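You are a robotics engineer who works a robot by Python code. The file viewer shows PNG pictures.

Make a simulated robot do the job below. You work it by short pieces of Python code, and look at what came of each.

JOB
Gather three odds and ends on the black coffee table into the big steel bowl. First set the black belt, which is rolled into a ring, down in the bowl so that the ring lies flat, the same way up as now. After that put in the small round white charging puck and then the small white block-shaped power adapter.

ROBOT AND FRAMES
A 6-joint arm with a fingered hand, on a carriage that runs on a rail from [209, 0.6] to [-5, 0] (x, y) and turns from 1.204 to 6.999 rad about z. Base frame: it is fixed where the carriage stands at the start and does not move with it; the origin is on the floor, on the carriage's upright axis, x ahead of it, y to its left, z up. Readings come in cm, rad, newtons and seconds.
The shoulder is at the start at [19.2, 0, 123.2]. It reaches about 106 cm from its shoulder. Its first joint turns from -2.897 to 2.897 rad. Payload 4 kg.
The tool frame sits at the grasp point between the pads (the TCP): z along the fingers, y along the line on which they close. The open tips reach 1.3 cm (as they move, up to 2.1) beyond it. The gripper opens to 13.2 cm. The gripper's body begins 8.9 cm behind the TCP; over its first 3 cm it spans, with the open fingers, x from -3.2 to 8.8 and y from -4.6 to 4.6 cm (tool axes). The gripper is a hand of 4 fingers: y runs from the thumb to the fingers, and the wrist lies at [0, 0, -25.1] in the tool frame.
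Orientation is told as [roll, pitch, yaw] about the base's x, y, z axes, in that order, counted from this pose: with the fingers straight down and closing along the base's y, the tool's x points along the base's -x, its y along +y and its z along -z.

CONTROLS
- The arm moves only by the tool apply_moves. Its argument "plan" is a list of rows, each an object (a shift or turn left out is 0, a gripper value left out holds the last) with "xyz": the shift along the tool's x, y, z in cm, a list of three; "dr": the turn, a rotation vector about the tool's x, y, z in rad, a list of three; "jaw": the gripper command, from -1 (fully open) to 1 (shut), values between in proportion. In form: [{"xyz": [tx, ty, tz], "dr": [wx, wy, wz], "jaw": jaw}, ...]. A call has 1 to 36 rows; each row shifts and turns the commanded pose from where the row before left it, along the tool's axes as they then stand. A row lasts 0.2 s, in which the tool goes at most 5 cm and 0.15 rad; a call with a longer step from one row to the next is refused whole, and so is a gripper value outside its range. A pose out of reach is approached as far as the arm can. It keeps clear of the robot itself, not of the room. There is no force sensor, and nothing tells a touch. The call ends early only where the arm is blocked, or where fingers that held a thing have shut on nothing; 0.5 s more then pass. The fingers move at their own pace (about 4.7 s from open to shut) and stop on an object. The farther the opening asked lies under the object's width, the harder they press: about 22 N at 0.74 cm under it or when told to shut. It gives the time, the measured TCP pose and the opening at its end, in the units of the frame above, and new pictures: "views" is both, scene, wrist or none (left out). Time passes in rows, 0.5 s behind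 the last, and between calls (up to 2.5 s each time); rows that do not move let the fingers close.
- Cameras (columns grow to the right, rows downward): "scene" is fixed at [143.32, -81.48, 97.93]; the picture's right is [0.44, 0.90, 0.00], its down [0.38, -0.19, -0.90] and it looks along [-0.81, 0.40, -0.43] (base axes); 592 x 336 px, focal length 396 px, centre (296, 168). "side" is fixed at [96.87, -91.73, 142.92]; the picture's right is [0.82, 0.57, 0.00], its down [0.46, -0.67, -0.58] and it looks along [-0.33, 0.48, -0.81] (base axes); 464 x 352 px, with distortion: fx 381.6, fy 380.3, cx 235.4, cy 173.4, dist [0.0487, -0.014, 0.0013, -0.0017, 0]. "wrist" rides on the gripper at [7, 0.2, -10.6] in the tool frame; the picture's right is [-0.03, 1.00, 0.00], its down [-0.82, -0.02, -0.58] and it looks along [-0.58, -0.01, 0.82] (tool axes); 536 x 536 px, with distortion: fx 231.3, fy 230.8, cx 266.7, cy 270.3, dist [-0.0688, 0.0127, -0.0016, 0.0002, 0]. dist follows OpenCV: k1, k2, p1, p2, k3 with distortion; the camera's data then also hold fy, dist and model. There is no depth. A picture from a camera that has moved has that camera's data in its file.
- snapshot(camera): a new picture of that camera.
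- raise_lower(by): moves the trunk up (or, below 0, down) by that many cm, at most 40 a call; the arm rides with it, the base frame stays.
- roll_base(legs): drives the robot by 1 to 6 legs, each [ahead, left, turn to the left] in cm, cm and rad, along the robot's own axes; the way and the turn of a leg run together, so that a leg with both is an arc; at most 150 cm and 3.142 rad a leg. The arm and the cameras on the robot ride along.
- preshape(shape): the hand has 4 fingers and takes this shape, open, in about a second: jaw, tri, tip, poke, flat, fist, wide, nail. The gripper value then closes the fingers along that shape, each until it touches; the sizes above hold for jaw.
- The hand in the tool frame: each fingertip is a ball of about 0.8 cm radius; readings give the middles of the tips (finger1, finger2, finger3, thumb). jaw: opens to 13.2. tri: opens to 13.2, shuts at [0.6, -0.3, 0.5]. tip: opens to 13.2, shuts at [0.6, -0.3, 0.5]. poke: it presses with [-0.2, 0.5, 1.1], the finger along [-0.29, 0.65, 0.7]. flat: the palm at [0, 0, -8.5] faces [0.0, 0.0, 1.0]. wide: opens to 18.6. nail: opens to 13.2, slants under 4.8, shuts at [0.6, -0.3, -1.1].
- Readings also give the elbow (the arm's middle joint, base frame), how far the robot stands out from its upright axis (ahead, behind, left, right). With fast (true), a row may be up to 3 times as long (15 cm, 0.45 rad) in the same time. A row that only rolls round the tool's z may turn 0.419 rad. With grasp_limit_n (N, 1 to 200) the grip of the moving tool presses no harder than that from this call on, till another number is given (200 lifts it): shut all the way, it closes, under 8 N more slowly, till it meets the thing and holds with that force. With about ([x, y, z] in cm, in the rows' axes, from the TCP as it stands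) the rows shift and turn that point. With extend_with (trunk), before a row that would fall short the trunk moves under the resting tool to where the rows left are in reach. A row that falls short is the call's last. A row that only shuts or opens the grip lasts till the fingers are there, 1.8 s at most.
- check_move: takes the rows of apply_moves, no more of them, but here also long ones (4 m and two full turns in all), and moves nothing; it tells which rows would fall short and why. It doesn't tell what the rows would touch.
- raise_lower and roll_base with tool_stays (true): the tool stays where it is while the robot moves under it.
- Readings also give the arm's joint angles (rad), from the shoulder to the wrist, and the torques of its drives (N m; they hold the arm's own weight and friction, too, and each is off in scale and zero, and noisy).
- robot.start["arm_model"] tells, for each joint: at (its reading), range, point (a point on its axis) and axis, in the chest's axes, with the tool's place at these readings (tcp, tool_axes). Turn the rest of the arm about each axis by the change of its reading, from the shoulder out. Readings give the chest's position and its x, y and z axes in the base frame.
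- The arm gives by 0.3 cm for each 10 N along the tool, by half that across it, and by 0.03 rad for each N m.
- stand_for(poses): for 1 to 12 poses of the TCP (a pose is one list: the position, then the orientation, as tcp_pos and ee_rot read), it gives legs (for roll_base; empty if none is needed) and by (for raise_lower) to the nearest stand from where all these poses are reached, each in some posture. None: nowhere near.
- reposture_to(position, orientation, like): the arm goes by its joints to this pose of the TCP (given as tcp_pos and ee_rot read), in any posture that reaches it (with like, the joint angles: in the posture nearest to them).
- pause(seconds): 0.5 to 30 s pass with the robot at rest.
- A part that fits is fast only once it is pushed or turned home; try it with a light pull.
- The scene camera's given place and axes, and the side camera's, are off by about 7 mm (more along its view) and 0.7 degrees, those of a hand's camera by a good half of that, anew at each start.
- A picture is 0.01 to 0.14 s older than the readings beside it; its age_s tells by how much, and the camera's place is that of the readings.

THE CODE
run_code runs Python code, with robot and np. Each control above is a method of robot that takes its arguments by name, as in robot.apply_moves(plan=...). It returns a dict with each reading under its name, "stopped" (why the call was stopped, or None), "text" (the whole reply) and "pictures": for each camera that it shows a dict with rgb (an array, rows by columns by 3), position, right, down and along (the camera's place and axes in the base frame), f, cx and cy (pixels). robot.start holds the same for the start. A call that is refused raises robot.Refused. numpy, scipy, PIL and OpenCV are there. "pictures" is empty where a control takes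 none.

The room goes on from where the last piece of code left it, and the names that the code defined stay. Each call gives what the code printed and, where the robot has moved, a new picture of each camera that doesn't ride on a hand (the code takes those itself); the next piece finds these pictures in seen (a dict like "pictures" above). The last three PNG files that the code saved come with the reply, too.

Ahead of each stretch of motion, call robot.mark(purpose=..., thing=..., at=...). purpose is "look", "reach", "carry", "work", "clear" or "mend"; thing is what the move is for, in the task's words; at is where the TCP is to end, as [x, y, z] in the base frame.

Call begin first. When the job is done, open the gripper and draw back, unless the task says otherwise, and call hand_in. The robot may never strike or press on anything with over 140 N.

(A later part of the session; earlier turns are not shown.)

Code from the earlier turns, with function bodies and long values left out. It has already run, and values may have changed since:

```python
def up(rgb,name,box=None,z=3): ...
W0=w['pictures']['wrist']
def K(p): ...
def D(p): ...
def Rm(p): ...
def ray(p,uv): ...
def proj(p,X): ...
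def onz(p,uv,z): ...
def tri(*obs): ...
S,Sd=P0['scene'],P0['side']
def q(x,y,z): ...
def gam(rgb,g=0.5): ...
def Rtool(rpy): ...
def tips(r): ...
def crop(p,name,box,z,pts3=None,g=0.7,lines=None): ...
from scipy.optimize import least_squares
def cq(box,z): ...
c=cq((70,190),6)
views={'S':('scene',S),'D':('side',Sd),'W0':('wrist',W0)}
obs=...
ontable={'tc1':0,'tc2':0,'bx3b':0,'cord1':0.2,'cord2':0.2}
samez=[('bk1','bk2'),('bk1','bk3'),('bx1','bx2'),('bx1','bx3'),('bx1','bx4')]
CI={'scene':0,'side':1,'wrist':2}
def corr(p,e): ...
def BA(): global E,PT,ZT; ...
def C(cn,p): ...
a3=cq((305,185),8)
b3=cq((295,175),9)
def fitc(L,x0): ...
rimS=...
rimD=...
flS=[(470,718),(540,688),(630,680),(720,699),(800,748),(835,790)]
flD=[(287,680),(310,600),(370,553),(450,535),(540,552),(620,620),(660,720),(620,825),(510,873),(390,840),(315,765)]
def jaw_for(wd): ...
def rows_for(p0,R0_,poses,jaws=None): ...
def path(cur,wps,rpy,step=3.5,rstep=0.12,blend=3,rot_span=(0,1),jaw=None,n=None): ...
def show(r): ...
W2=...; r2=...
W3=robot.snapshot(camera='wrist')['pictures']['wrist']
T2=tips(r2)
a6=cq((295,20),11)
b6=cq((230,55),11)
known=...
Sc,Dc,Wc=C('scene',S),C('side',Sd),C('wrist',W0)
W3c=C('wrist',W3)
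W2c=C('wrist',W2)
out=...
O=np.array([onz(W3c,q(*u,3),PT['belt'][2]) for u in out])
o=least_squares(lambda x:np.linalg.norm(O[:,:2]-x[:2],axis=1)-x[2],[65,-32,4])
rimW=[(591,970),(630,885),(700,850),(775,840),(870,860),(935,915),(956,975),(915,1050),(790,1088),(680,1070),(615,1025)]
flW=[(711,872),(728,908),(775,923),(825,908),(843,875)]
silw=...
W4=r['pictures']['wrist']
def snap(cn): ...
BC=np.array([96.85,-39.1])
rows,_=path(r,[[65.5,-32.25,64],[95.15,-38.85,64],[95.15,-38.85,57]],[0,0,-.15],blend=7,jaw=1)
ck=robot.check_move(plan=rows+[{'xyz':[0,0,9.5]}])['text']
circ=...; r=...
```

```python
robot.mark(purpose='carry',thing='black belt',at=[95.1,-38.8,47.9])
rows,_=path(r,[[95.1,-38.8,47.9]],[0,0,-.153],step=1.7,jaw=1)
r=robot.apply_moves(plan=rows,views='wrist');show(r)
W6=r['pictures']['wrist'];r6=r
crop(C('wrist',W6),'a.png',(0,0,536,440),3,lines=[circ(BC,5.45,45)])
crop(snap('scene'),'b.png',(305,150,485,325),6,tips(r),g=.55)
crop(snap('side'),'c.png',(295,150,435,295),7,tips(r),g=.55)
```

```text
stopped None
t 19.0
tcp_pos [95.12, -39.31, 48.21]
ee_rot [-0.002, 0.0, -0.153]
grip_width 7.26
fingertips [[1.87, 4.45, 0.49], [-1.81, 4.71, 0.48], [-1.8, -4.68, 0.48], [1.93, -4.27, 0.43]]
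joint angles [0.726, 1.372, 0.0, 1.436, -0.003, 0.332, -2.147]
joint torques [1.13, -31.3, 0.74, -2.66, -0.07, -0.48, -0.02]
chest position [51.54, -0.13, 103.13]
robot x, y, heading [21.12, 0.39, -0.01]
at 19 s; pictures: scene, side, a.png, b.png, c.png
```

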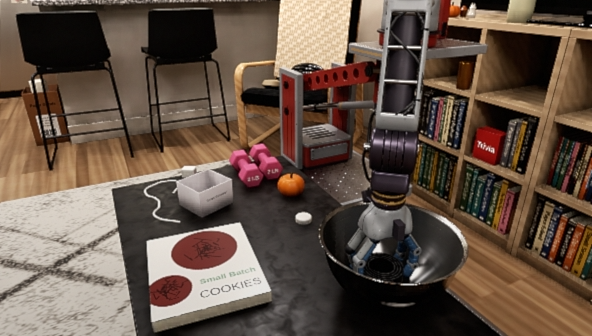

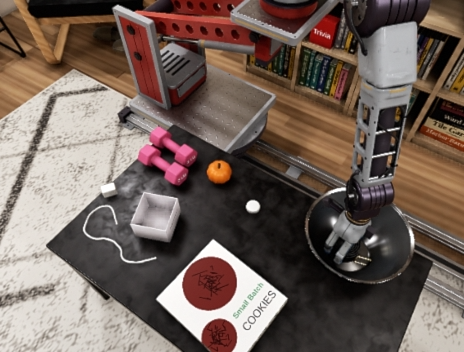

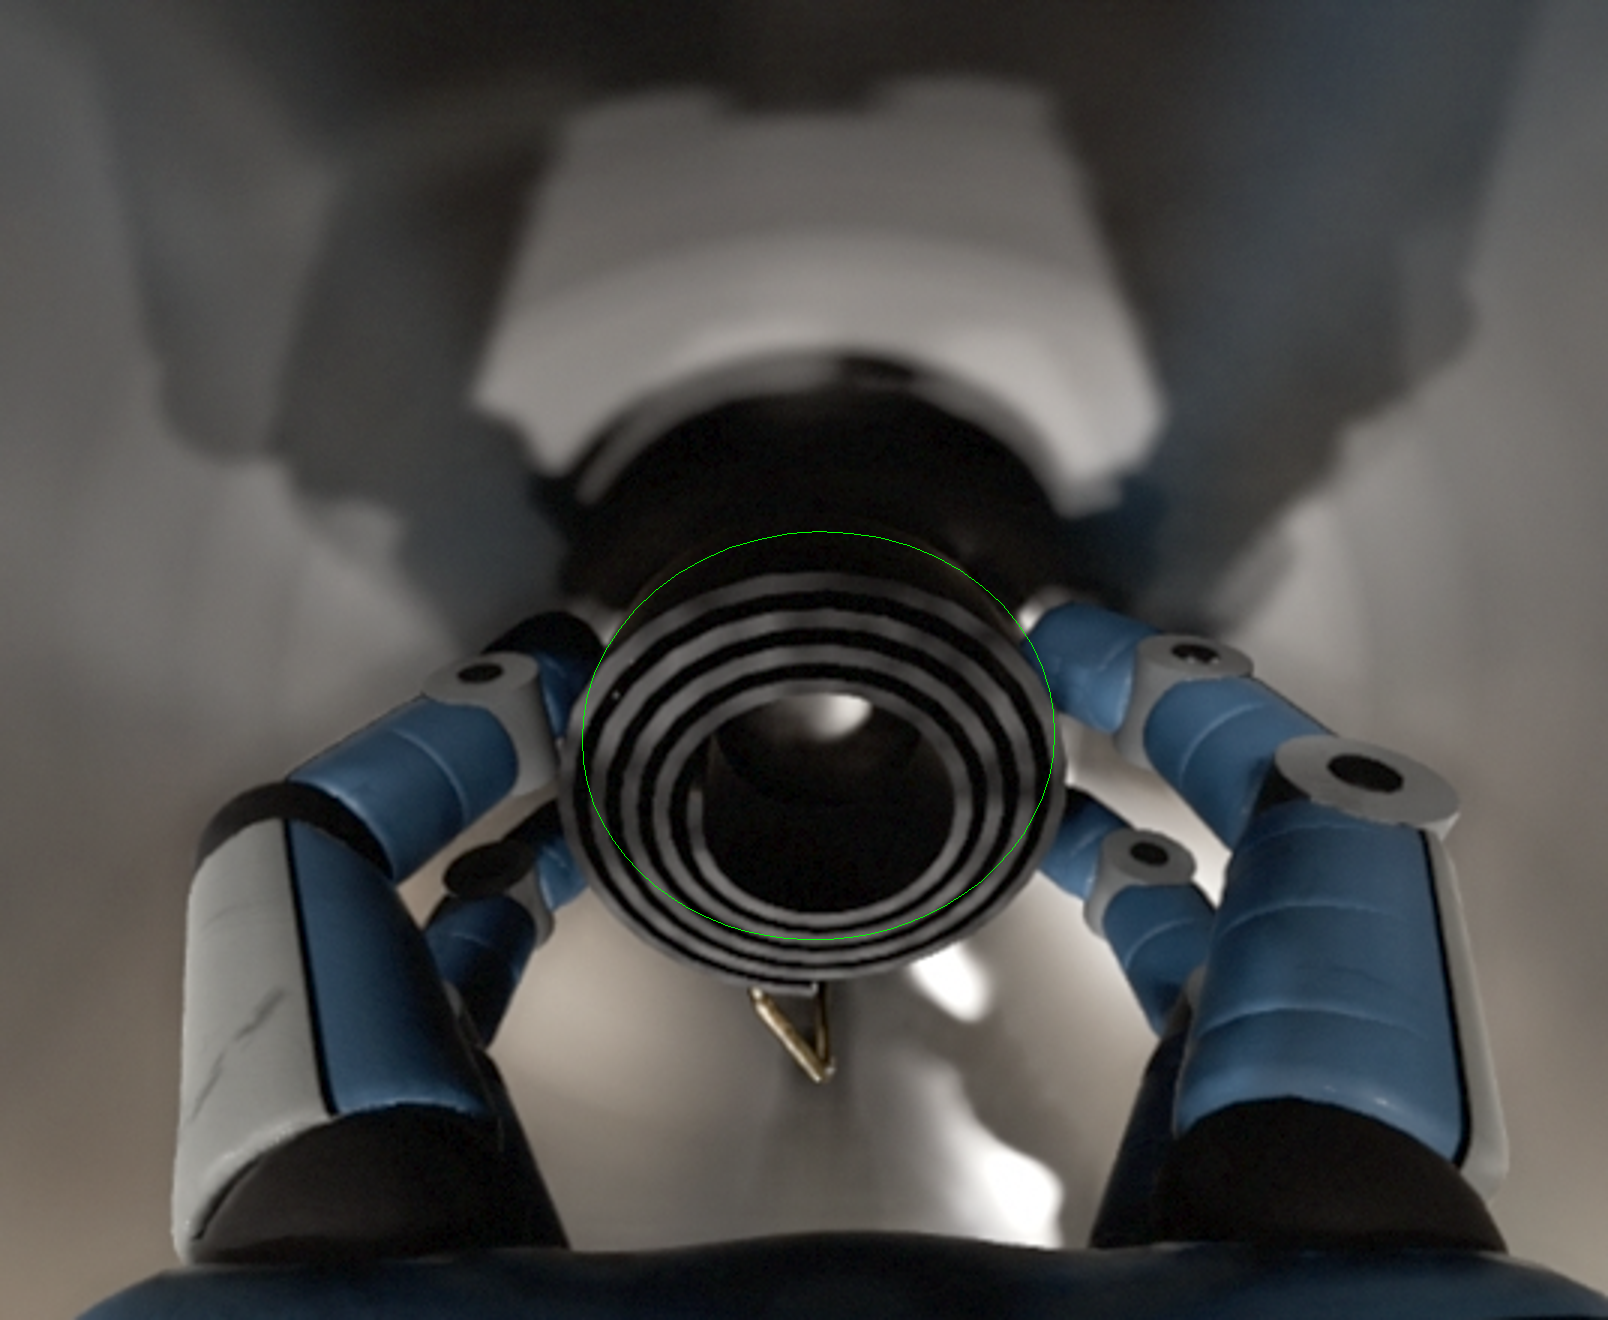

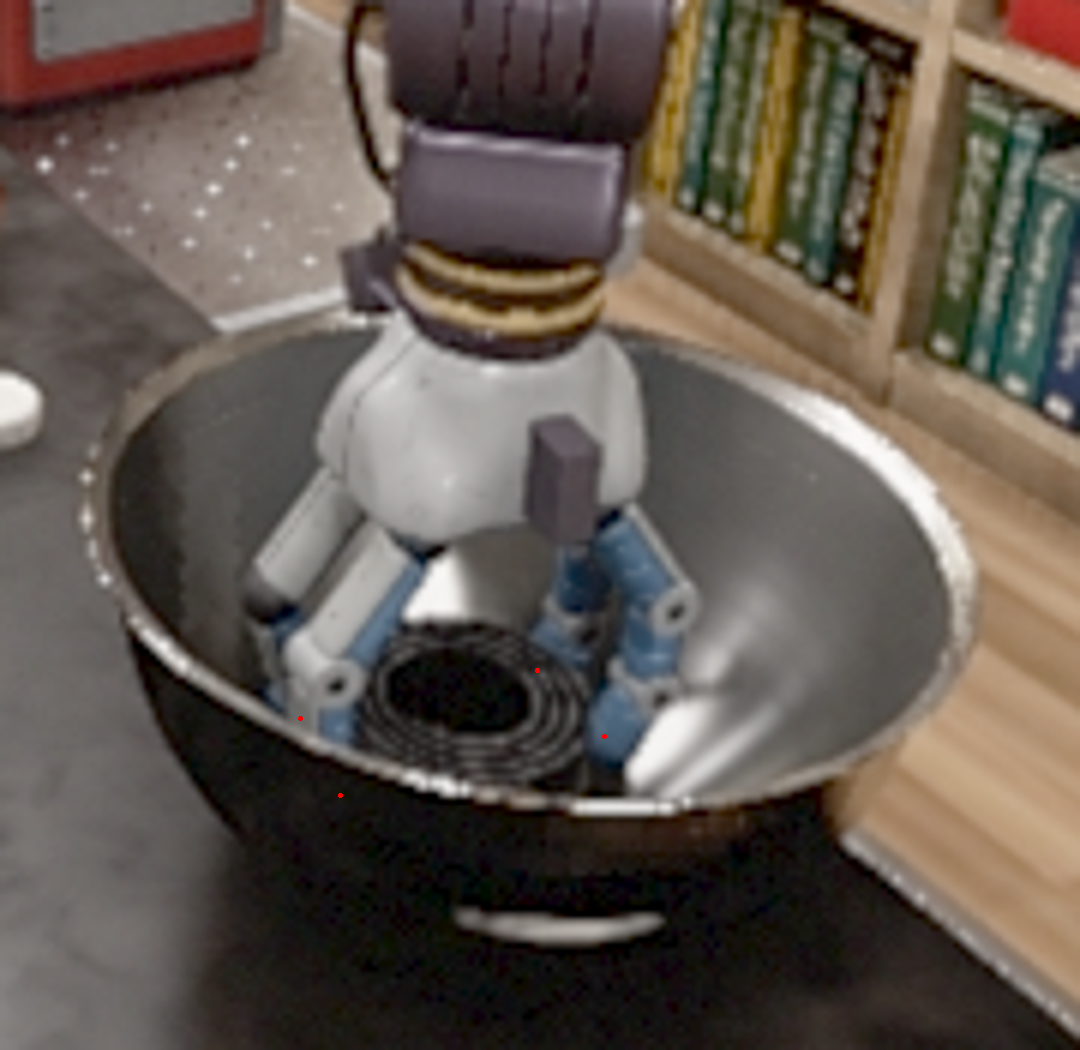

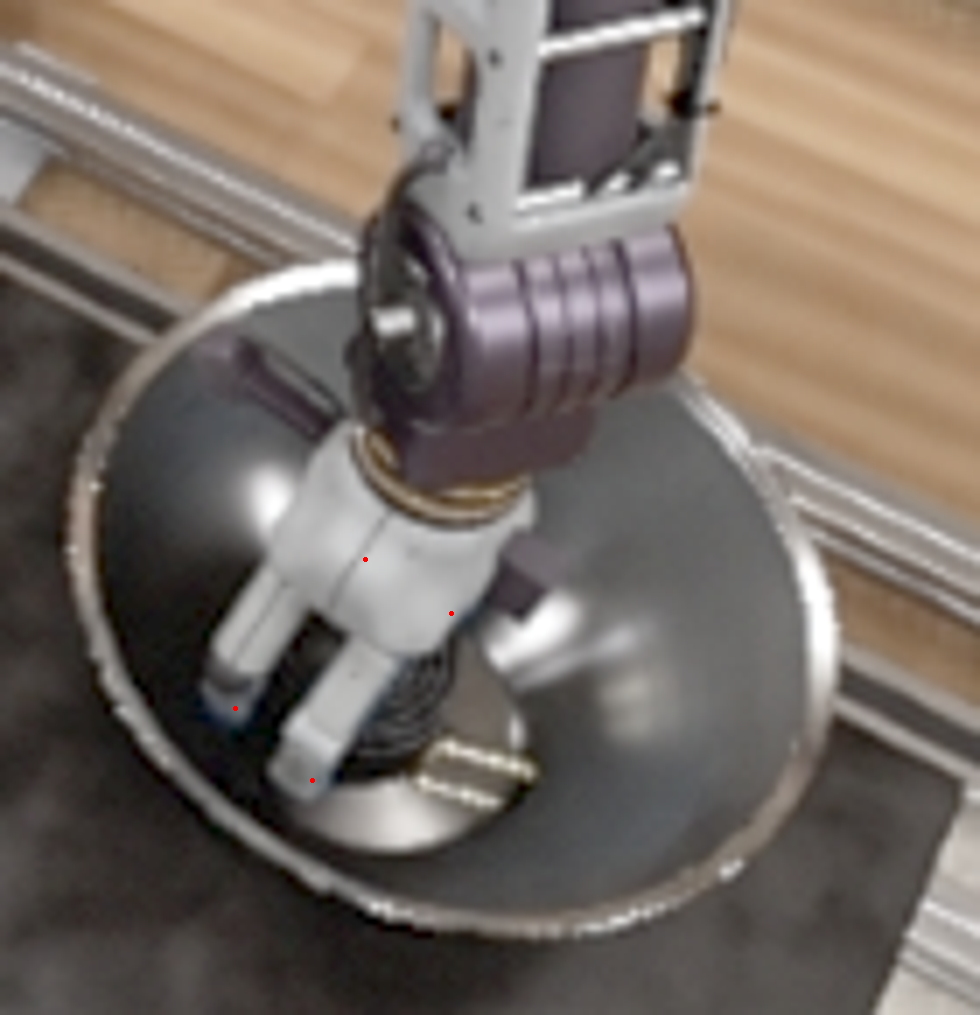

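```python
robot.mark(purpose='clear',thing='black belt',at=[95.2,-39.3,54])
jo=jaw_for(8.9)
rows=[{'xyz':[0,0,-.15],'jaw':jo},{'xyz':[0,0,-.15],'jaw':jo},{'jaw':jo}]+[{'xyz':[0,0,-d],'jaw':jo} for d in (.6,1.2,1.8,1.9)]
r=robot.apply_moves(plan=rows,views='wrist');show(r)
W7=r['pictures']['wrist'];r7=r
crop(C('wrist',W7),'a.png',(0,0,536,440),3,lines=[circ(BC,5.45,45)])
if r['stopped'] is None and r['grip_width']>8.4:
    robot.mark(purpose='reach',thing='white charging puck',at=[67.95,-41.8,46.3])
    rows,ps=path(r,[[95.2,-39.3,62.5],[67.95,-41.8,62.5],[67.95,-41.8,52]],[0,0,-.15],blend=6.5)
    for i,row in enumerate(rows): row['jaw']=jaw_for(5.8)
    r=robot.apply_moves(plan=rows,views='wrist');show(r)
    W8=r['pictures']['wrist'];r8=r
    crop(C('wrist',W8),'b.png',(0,0,536,440),3,lines=[circ(PT['puck'],2.1,PT['puck'][2])])
    D8=snap('side');S8=snap('scene')
    crop(D8,'c.png',(295,175,435,295),9,g=.55)
```

```text
stopped None
t 20.8
tcp_pos [95.07, -38.96, 53.47]
ee_rot [-0.002, 0.0, -0.153]
grip_width 9.09
fingertips [[1.76, 5.25, 0.51], [-1.75, 5.31, 0.57], [-1.86, -5.32, 0.45], [1.78, -5.26, 0.46]]
joint angles [0.724, 1.251, 0.0, 1.538, -0.002, 0.349, -2.147]
joint torques [0.79, -39.36, 0.79, -5.29, -0.16, 0.14, -0.03]
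chest position [51.58, -0.15, 103.11]
robot x, y, heading [21.12, 0.39, -0.01]
stopped None
t 24.3
tcp_pos [67.99, -42.32, 52.02]
ee_rot [-0.002, -0.001, -0.145]
grip_width 5.78
fingertips [[1.87, 3.7, 0.49], [-1.74, 3.75, 0.47], [-1.82, -3.67, 0.49], [1.79, -3.66, 0.55]]
joint angles [1.194, 1.201, 0.0, 1.936, -0.01, 0.007, -2.616]
joint torques [0.49, -36.06, 1.05, -0.85, -0.12, -0.02, -0.03]
chest position [51.58, -0.15, 103.11]
robot x, y, heading [21.12, 0.39, -0.01]
at 24 s; pictures: scene, side, a.png, b.png, c.png
```

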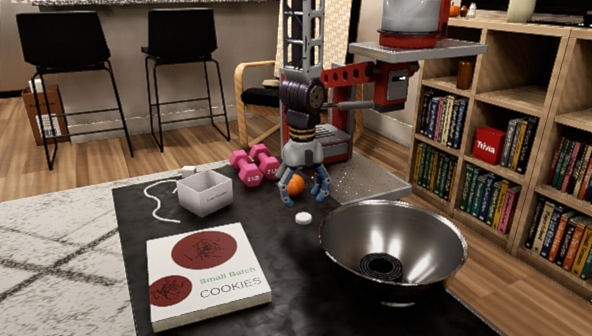

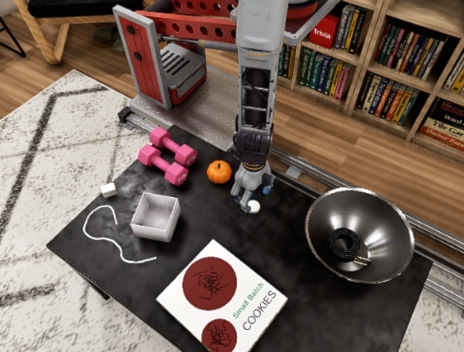

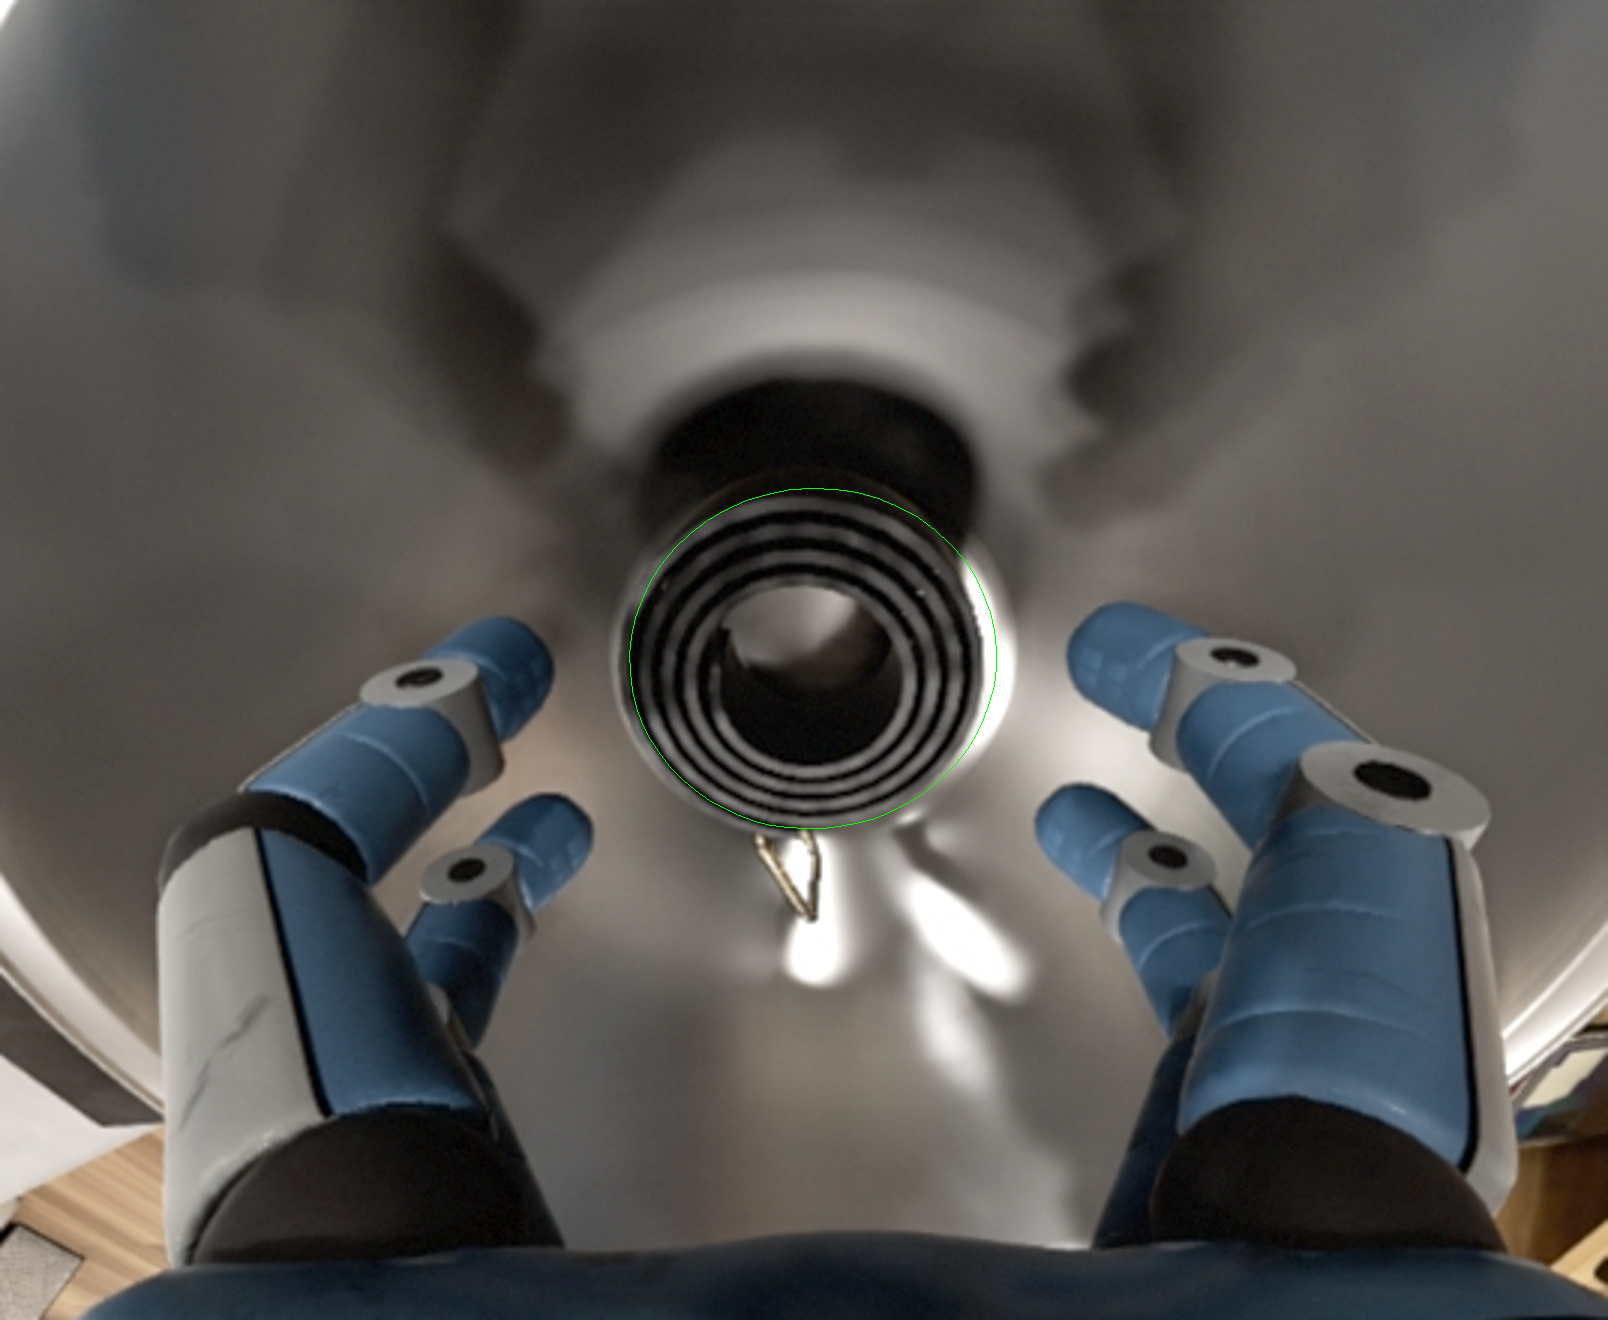

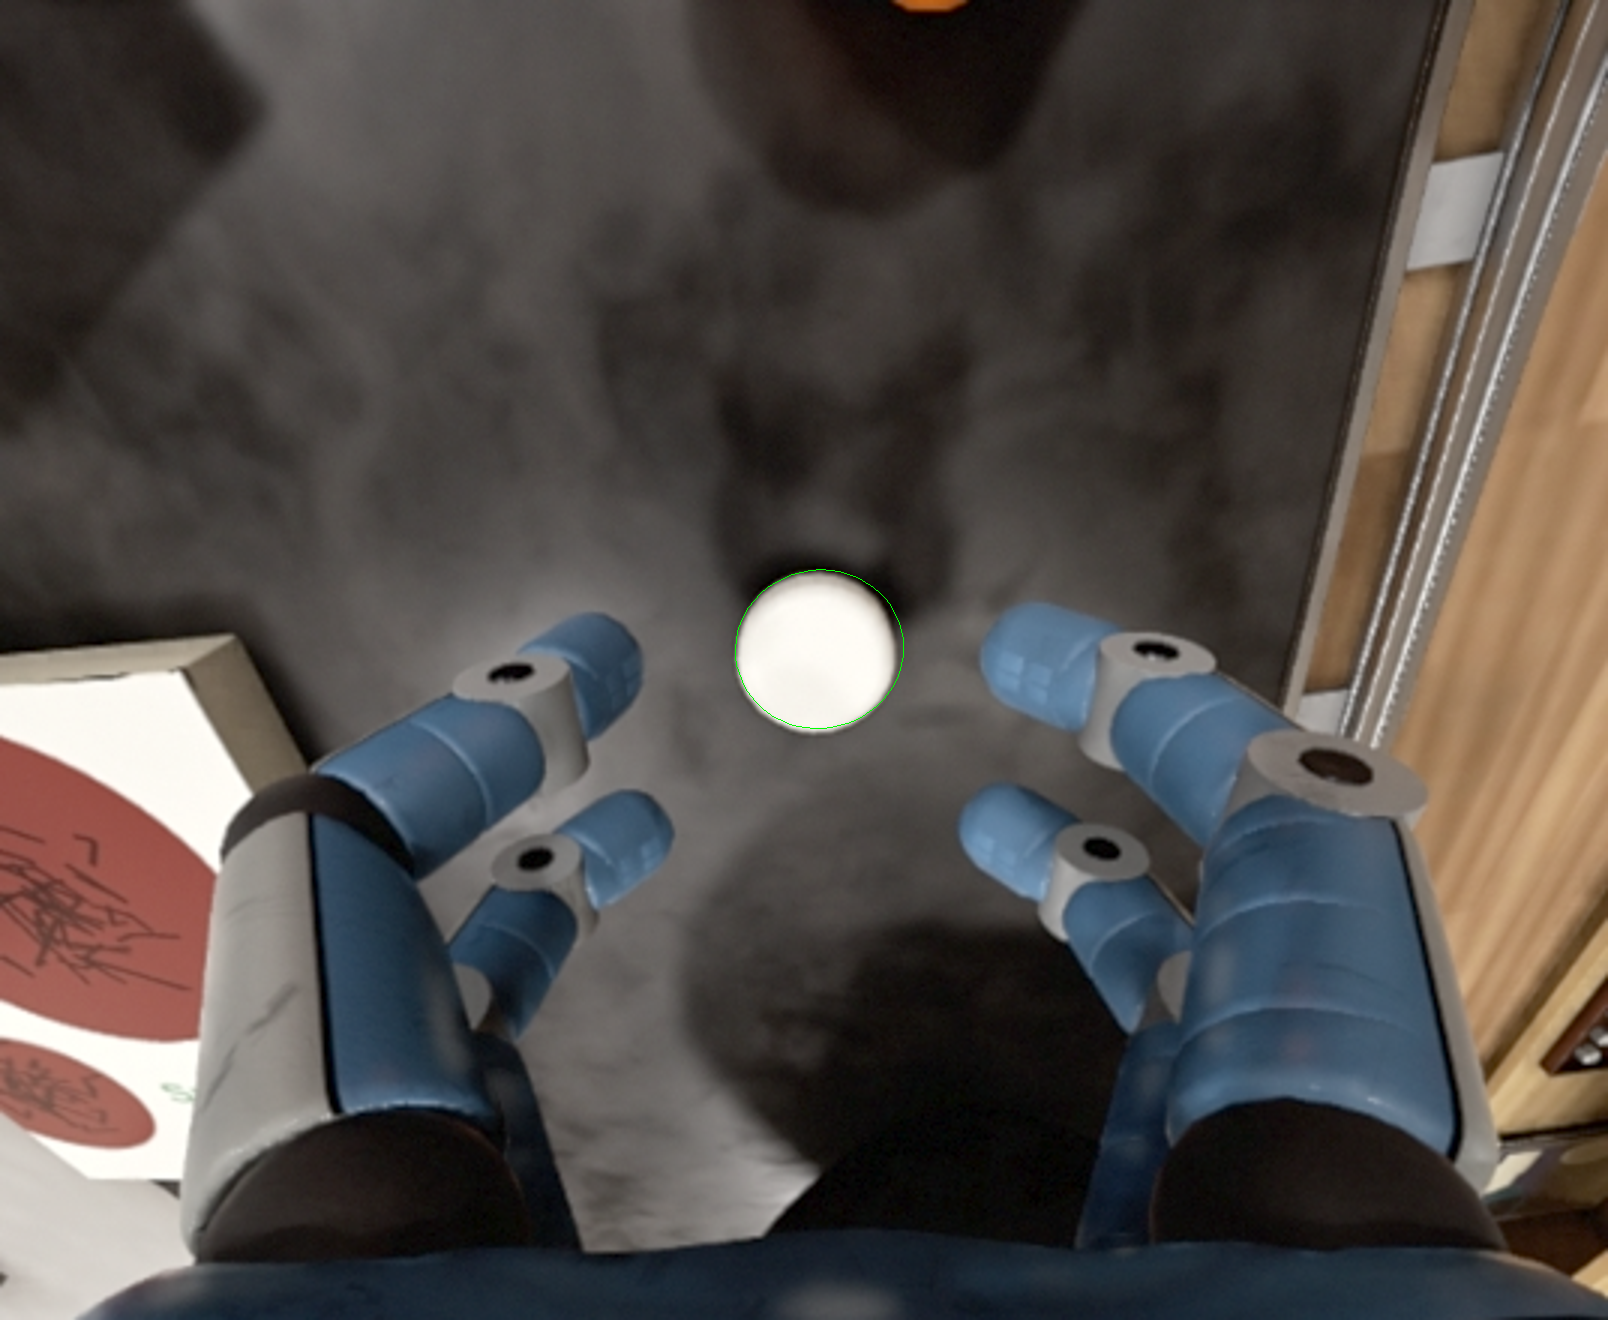

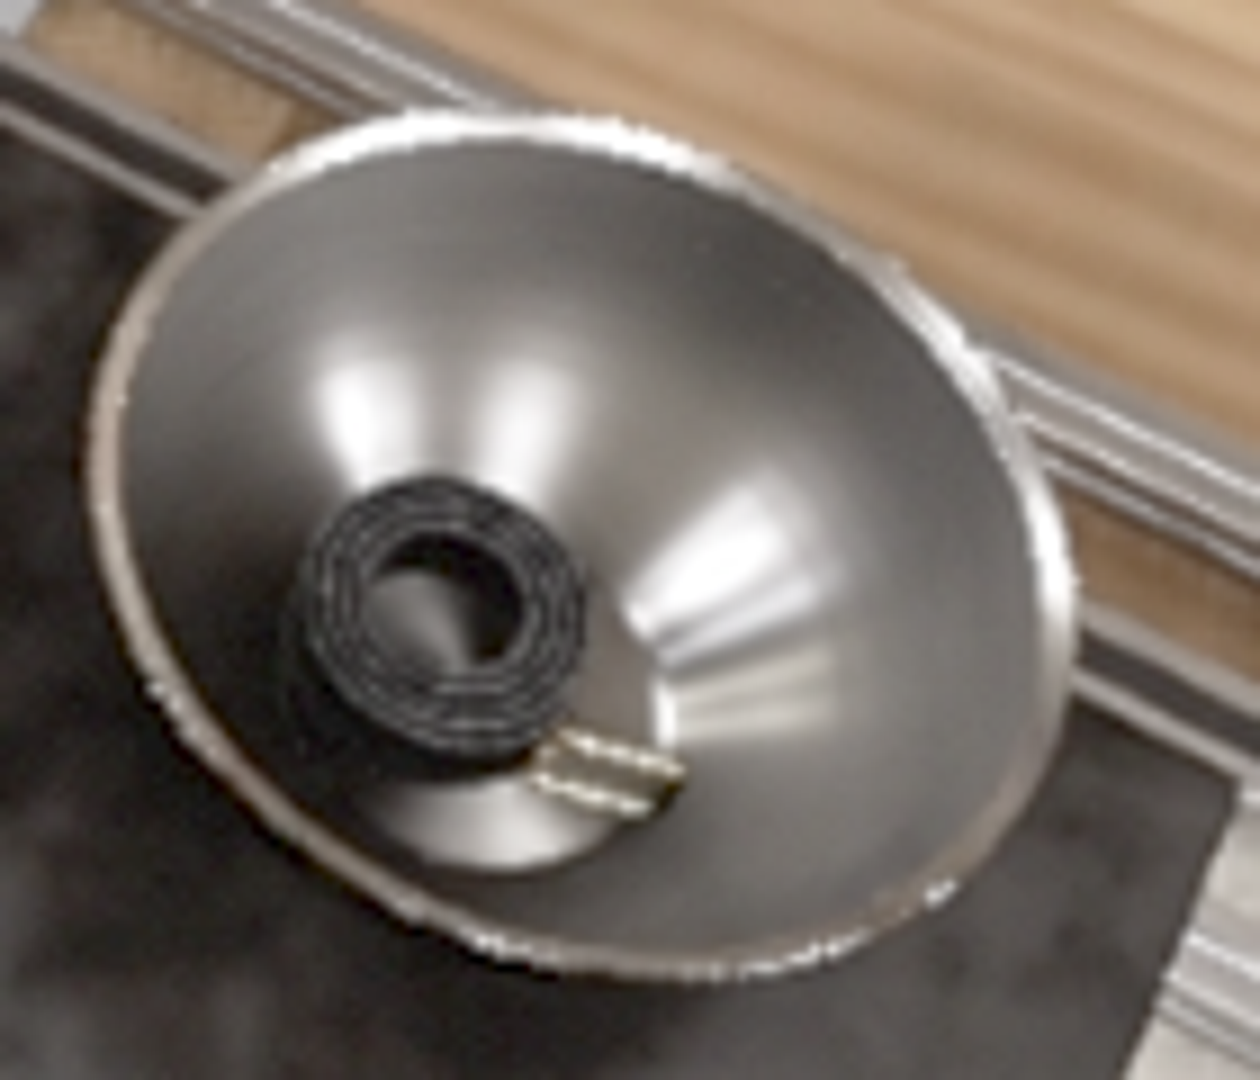

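```python
views['W8']=('wrist',W8)
obs['puck']['W8']=q(815,659,3);obs['bk1']['W8']=q(182,670,3)
obs['bk1b']={'W8':q(234,634,3),'W3':q(189,662,3),'W2':q(405,538,3),'W0':c(875,858)};ontable['bk1b']=0
BA()
W8c=C('wrist',W8)
print(onz(W8c,q(815,653,3),45.6),onz(W8c,q(815,659,3),46.1))
print('tips in wrist',proj(W8c,tips(r8))*3)
S8=snap('scene');D8=snap('side')
crop(S8,'a.png',(275,180,335,235),18,tips(r8),g=1.2,lines=[circ(PT['puck'],2.05,ZT)])
crop(S8,'b.png',(345,240,420,295),16,g=.5)
crop(W8c,'c.png',(232,180,312,255),12,g=2.5)
```

```text
rms 0.6653106048891242 max 2.112406924202529 ZT 44.64329452259177 0.15351223253745302
[[-0.029  0.043  0.198 -0.017 -0.004 -0.001]
 [ 0.04   0.805  0.613 -0.004  0.002 -0.011]
 [-0.263 -0.136  0.213 -0.    -0.012  0.   ]]
puck [ 67.86 -41.73  46.06] [0.13 0.12 0.14]
belt [ 65.19 -31.85  48.21] [0.13 0.13 0.14]
stem [ 53.1  -37.58  50.92] [0.13 0.12 0.14]
bk1 [ 64.98 -57.18  47.02] [0.12 0.12 0.13]
bk2 [ 89.9  -59.86  47.03] [0.14 0.15 0.15]
bk3 [ 62.88 -78.27  46.98] [0.14 0.14 0.15]
tc1 [ 27.09 -83.37  44.5 ] [0.17 0.13 0.16]
tc2 [ 26.91 -28.8   44.67] [0.17 0.16 0.17]
bx1 [ 41.74 -57.97  51.69] [0.16 0.12 0.13]
bx2 [ 50.82 -54.33  51.74] [0.13 0.12 0.13]
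bx3 [ 54.73 -63.91  51.68] [0.13 0.12 0.14]
bx4 [ 45.66 -67.71  51.72] [0.18 0.13 0.15]
bx3b [ 54.8  -64.    44.69] [0.14 0.13 0.16]
cord1 [ 54.79 -69.4   44.87] [0.14 0.13 0.16]
cord2 [ 38.7  -68.08  44.91] [0.21 0.14 0.19]
plat [19.11 19.89 28.37] [0.21 0.25 0.27]
bk1b [ 64.93 -57.42  44.63] [0.13 0.16 0.17]
[ 67.92105436 -41.76647193  45.6       ] [ 67.87427752 -41.77296487  46.1       ]
tips in wrist [[1004.97161443  687.1374398 ]
 [ 980.91870163  851.00562884]
 [ 615.82068089  861.42309962]
 [ 582.07240036  699.22084107]]
at 24 s; pictures: a.png, b.png, c.png
```

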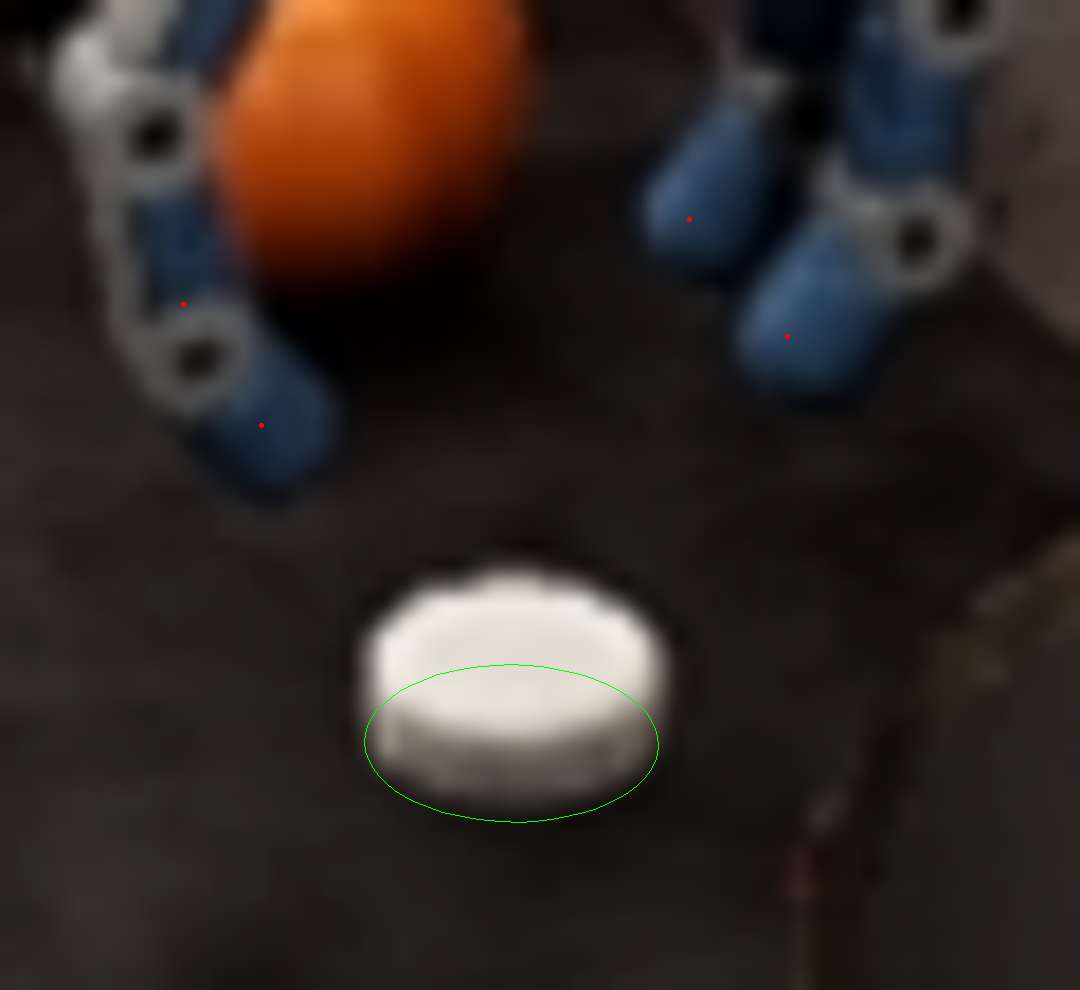

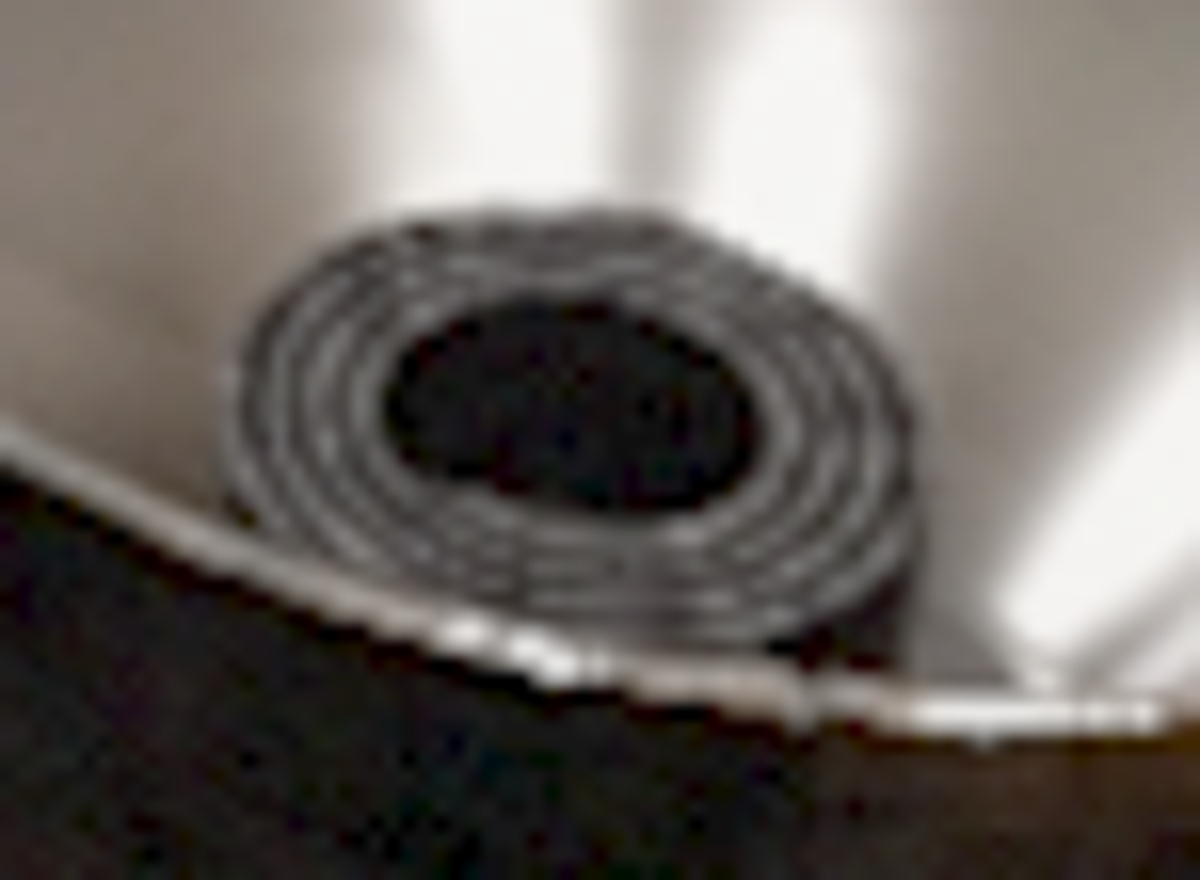

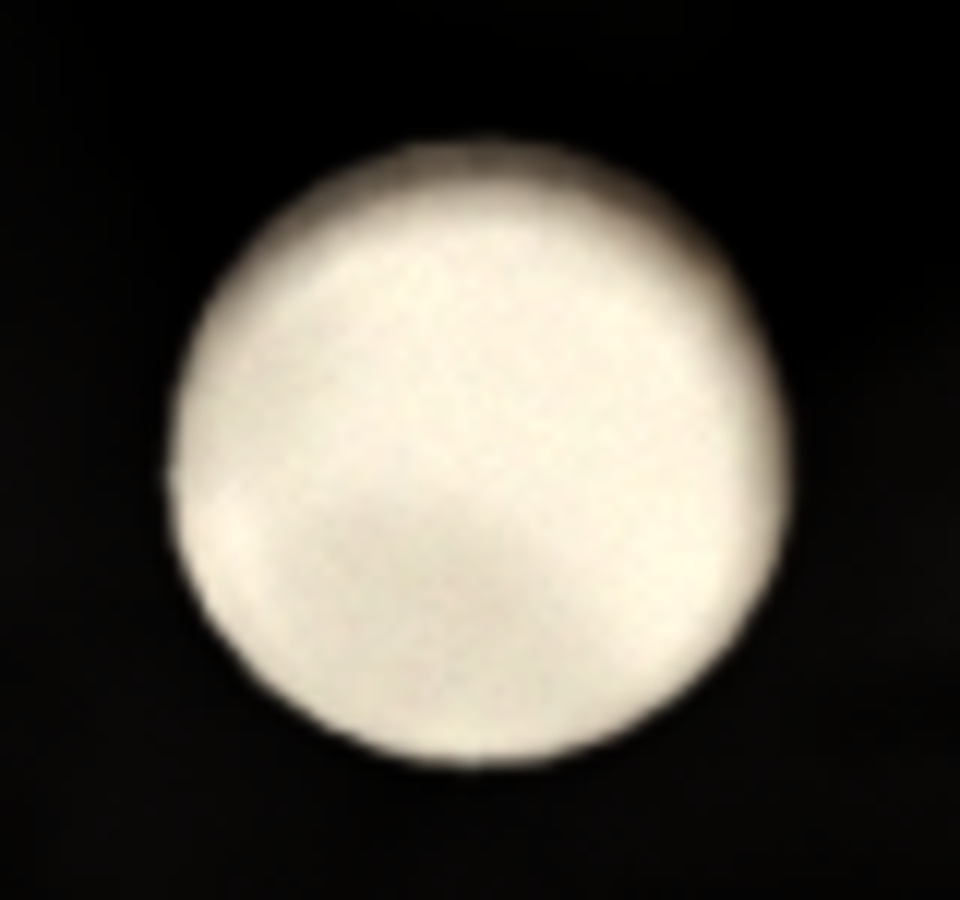

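```python
T8=np.array(r8['tcp_pos'])+np.array([[1.8,3.7,.5],[-1.8,3.7,.5],[-1.8,-3.7,.5],[1.8,-3.7,.5]])@Rtool(r8['ee_rot']).T
a7=cq((275,180),18)
known+=[('S',T8[0],a7(703,213)),('S',T8[1],a7(802,337)),('S',T8[2],a7(270,428))]
knownW=[(T8[0],q(1032,660,3)),(T8[1],q(1003,832,3)),(T8[2],q(630,837,3)),(T8[3],q(590,670,3))]
def BA():
    global E,PT,ZT,EV
    names=list(obs);wv=[v for v in views if v[0]=='W'];m=19+6*len(wv)
    X0=np.array([tri(*[(views[v][1],uv) for v,uv in obs[n].items()])[0] for n in names])
    def res(x):
        e=x[:18].reshape(3,6);zt=x[18];ev=dict(zip(wv,x[19:m].reshape(-1,6)));X=dict(zip(names,x[m:].reshape(-1,3)))
        Cc={v:corr(p,e[CI[cn]]+ev.get(v,0)) for v,(cn,p) in views.items()}
        r=[]
        for n in names:
            for v,uv in obs[n].items(): r+=list((proj(Cc[v],X[n])[0]-uv)/(0.6 if v[0]=='W' else 0.4))
        for v,Xk,uv in known: r+=list((proj(Cc[v],Xk)[0]-uv)/0.7)
        for Xk,uv in knownW: r+=list((proj(corr(W8,e[2]),Xk)[0]-uv)/2.5)
        for n,h in ontable.items(): r.append((X[n][2]-h-zt)/0.15)
        for m_,n in samez: r.append((X[m_][2]-X[n][2])/0.1)
        for i,k in enumerate([1,1,.55]): r+=list(e[i]/(k*np.array([.5,.5,.9,.01,.01,.01])))
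        for v in wv: r+=list(ev[v]/np.array([.07,.07,.07,.003,.003,.003]))
        return np.array(r)
    o=least_squares(res,np.r_[np.zeros(18),45,np.zeros(m-19),X0.ravel()])
    E=o.x[:18].reshape(3,6);ZT=o.x[18];PT=dict(zip(names,o.x[m:].reshape(-1,3)));EV=dict(zip(wv,o.x[19:m].reshape(-1,6)))
    sd=np.sqrt(np.diag(np.linalg.inv(o.jac.T@o.jac)))
    print('rms',np.sqrt(np.mean(o.fun**2)),'max',abs(o.fun).max(),'ZT',ZT,sd[18]);print(E.round(3));print({k:v.round(3).tolist() for k,v in EV.items()})
    for i,n in enumerate(names[:4]): print(n,PT[n].round(2),sd[m+3*i:m+3+3*i].round(2))
BA()
W8c=C('wrist',W8)
print(onz(W8c,q(815,653,3),ZT+.8))
S8=snap('scene');D8=snap('side');W7c=C('wrist',W7)
a8=cq((345,240),16)
print('belt hole',tri((S8,a8(572,412)),(D8,b3(445,603)),(W7c,q(805,675,3))))
print('buckle',tri((D8,b3(553,735)),(W7c,q(758,837,3))),tri((D8,b3(683,773)),(W7c,q(812,918,3))))
```

```text
rms 0.5542028684075326 max 1.7353293174973554 ZT 45.015995704388615 0.13134280296491274
[[ 0.029 -0.268 -0.013 -0.014 -0.002 -0.006]
 [ 0.155  0.408  0.258  0.001  0.003 -0.012]
 [-0.443  0.316  0.326 -0.    -0.004  0.003]]
{'W0': [0.045, -0.011, 0.027, -0.001, -0.002, 0.002], 'W2': [0.057, -0.015, -0.015, 0.0, -0.004, -0.001], 'W3': [-0.062, 0.012, 0.021, 0.0, 0.001, -0.001], 'W8': [-0.003, -0.014, -0.064, -0.001, 0.002, 0.001]}
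puck [ 68.15 -42.15  46.35] [0.08 0.08 0.11]
belt [ 65.54 -32.31  48.43] [0.09 0.08 0.12]
stem [ 53.46 -38.    51.16] [0.09 0.08 0.11]
bk1 [ 65.26 -57.56  47.4 ] [0.09 0.09 0.11]
[ 68.27644705 -42.15500511  45.8159957 ]
belt hole (array([ 95.14, -39.39,  49.14]), [[-0.1, 0.0], [0.0, -0.0], [0.2, 0.2]])
buckle (array([ 99.47, -41.49,  49.29]), [[0.3, -0.0], [-0.5, -0.5]]) (array([102.9 , -40.51,  49.19]), [[-0.1, 0.1], [0.3, 0.2]])
at 24 s; pictures: none, as the robot has not moved
```

```python
robot.mark(purpose='reach',thing='white charging puck',at=[68.2,-42.12,46.33])
rows,_=path(r,[[68.2,-42.12,46.33]],[0,0,-.145],step=1.4)
rows+=[{'jaw':1}]
r=robot.apply_moves(plan=rows,views='wrist',grasp_limit_n=8);show(r)
W9=r['pictures']['wrist'];r9=r
crop(C('wrist',W9),'a.png',(100,130,440,400),4,tips(r))
crop(snap('scene'),'b.png',(275,180,335,235),18,tips(r),g=.7)
```

```text
stopped None
t 28.9
tcp_pos [68.05, -41.9, 46.37]
ee_rot [-0.002, -0.002, -0.145]
grip_width 1.81
fingertips [[1.82, 1.29, 0.5], [-1.9, 1.95, 0.54], [-1.81, -1.91, 0.45], [1.92, -1.25, 0.42]]
joint angles [1.19, 1.332, 0.0, 1.847, -0.024, -0.037, -2.599]
joint torques [-0.36, -34.04, 0.83, -0.71, -0.18, -0.04, 0.05]
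chest position [51.57, -0.15, 103.11]
robot x, y, heading [21.12, 0.39, -0.01]
at 29 s; pictures: scene, side, a.png, b.png
```

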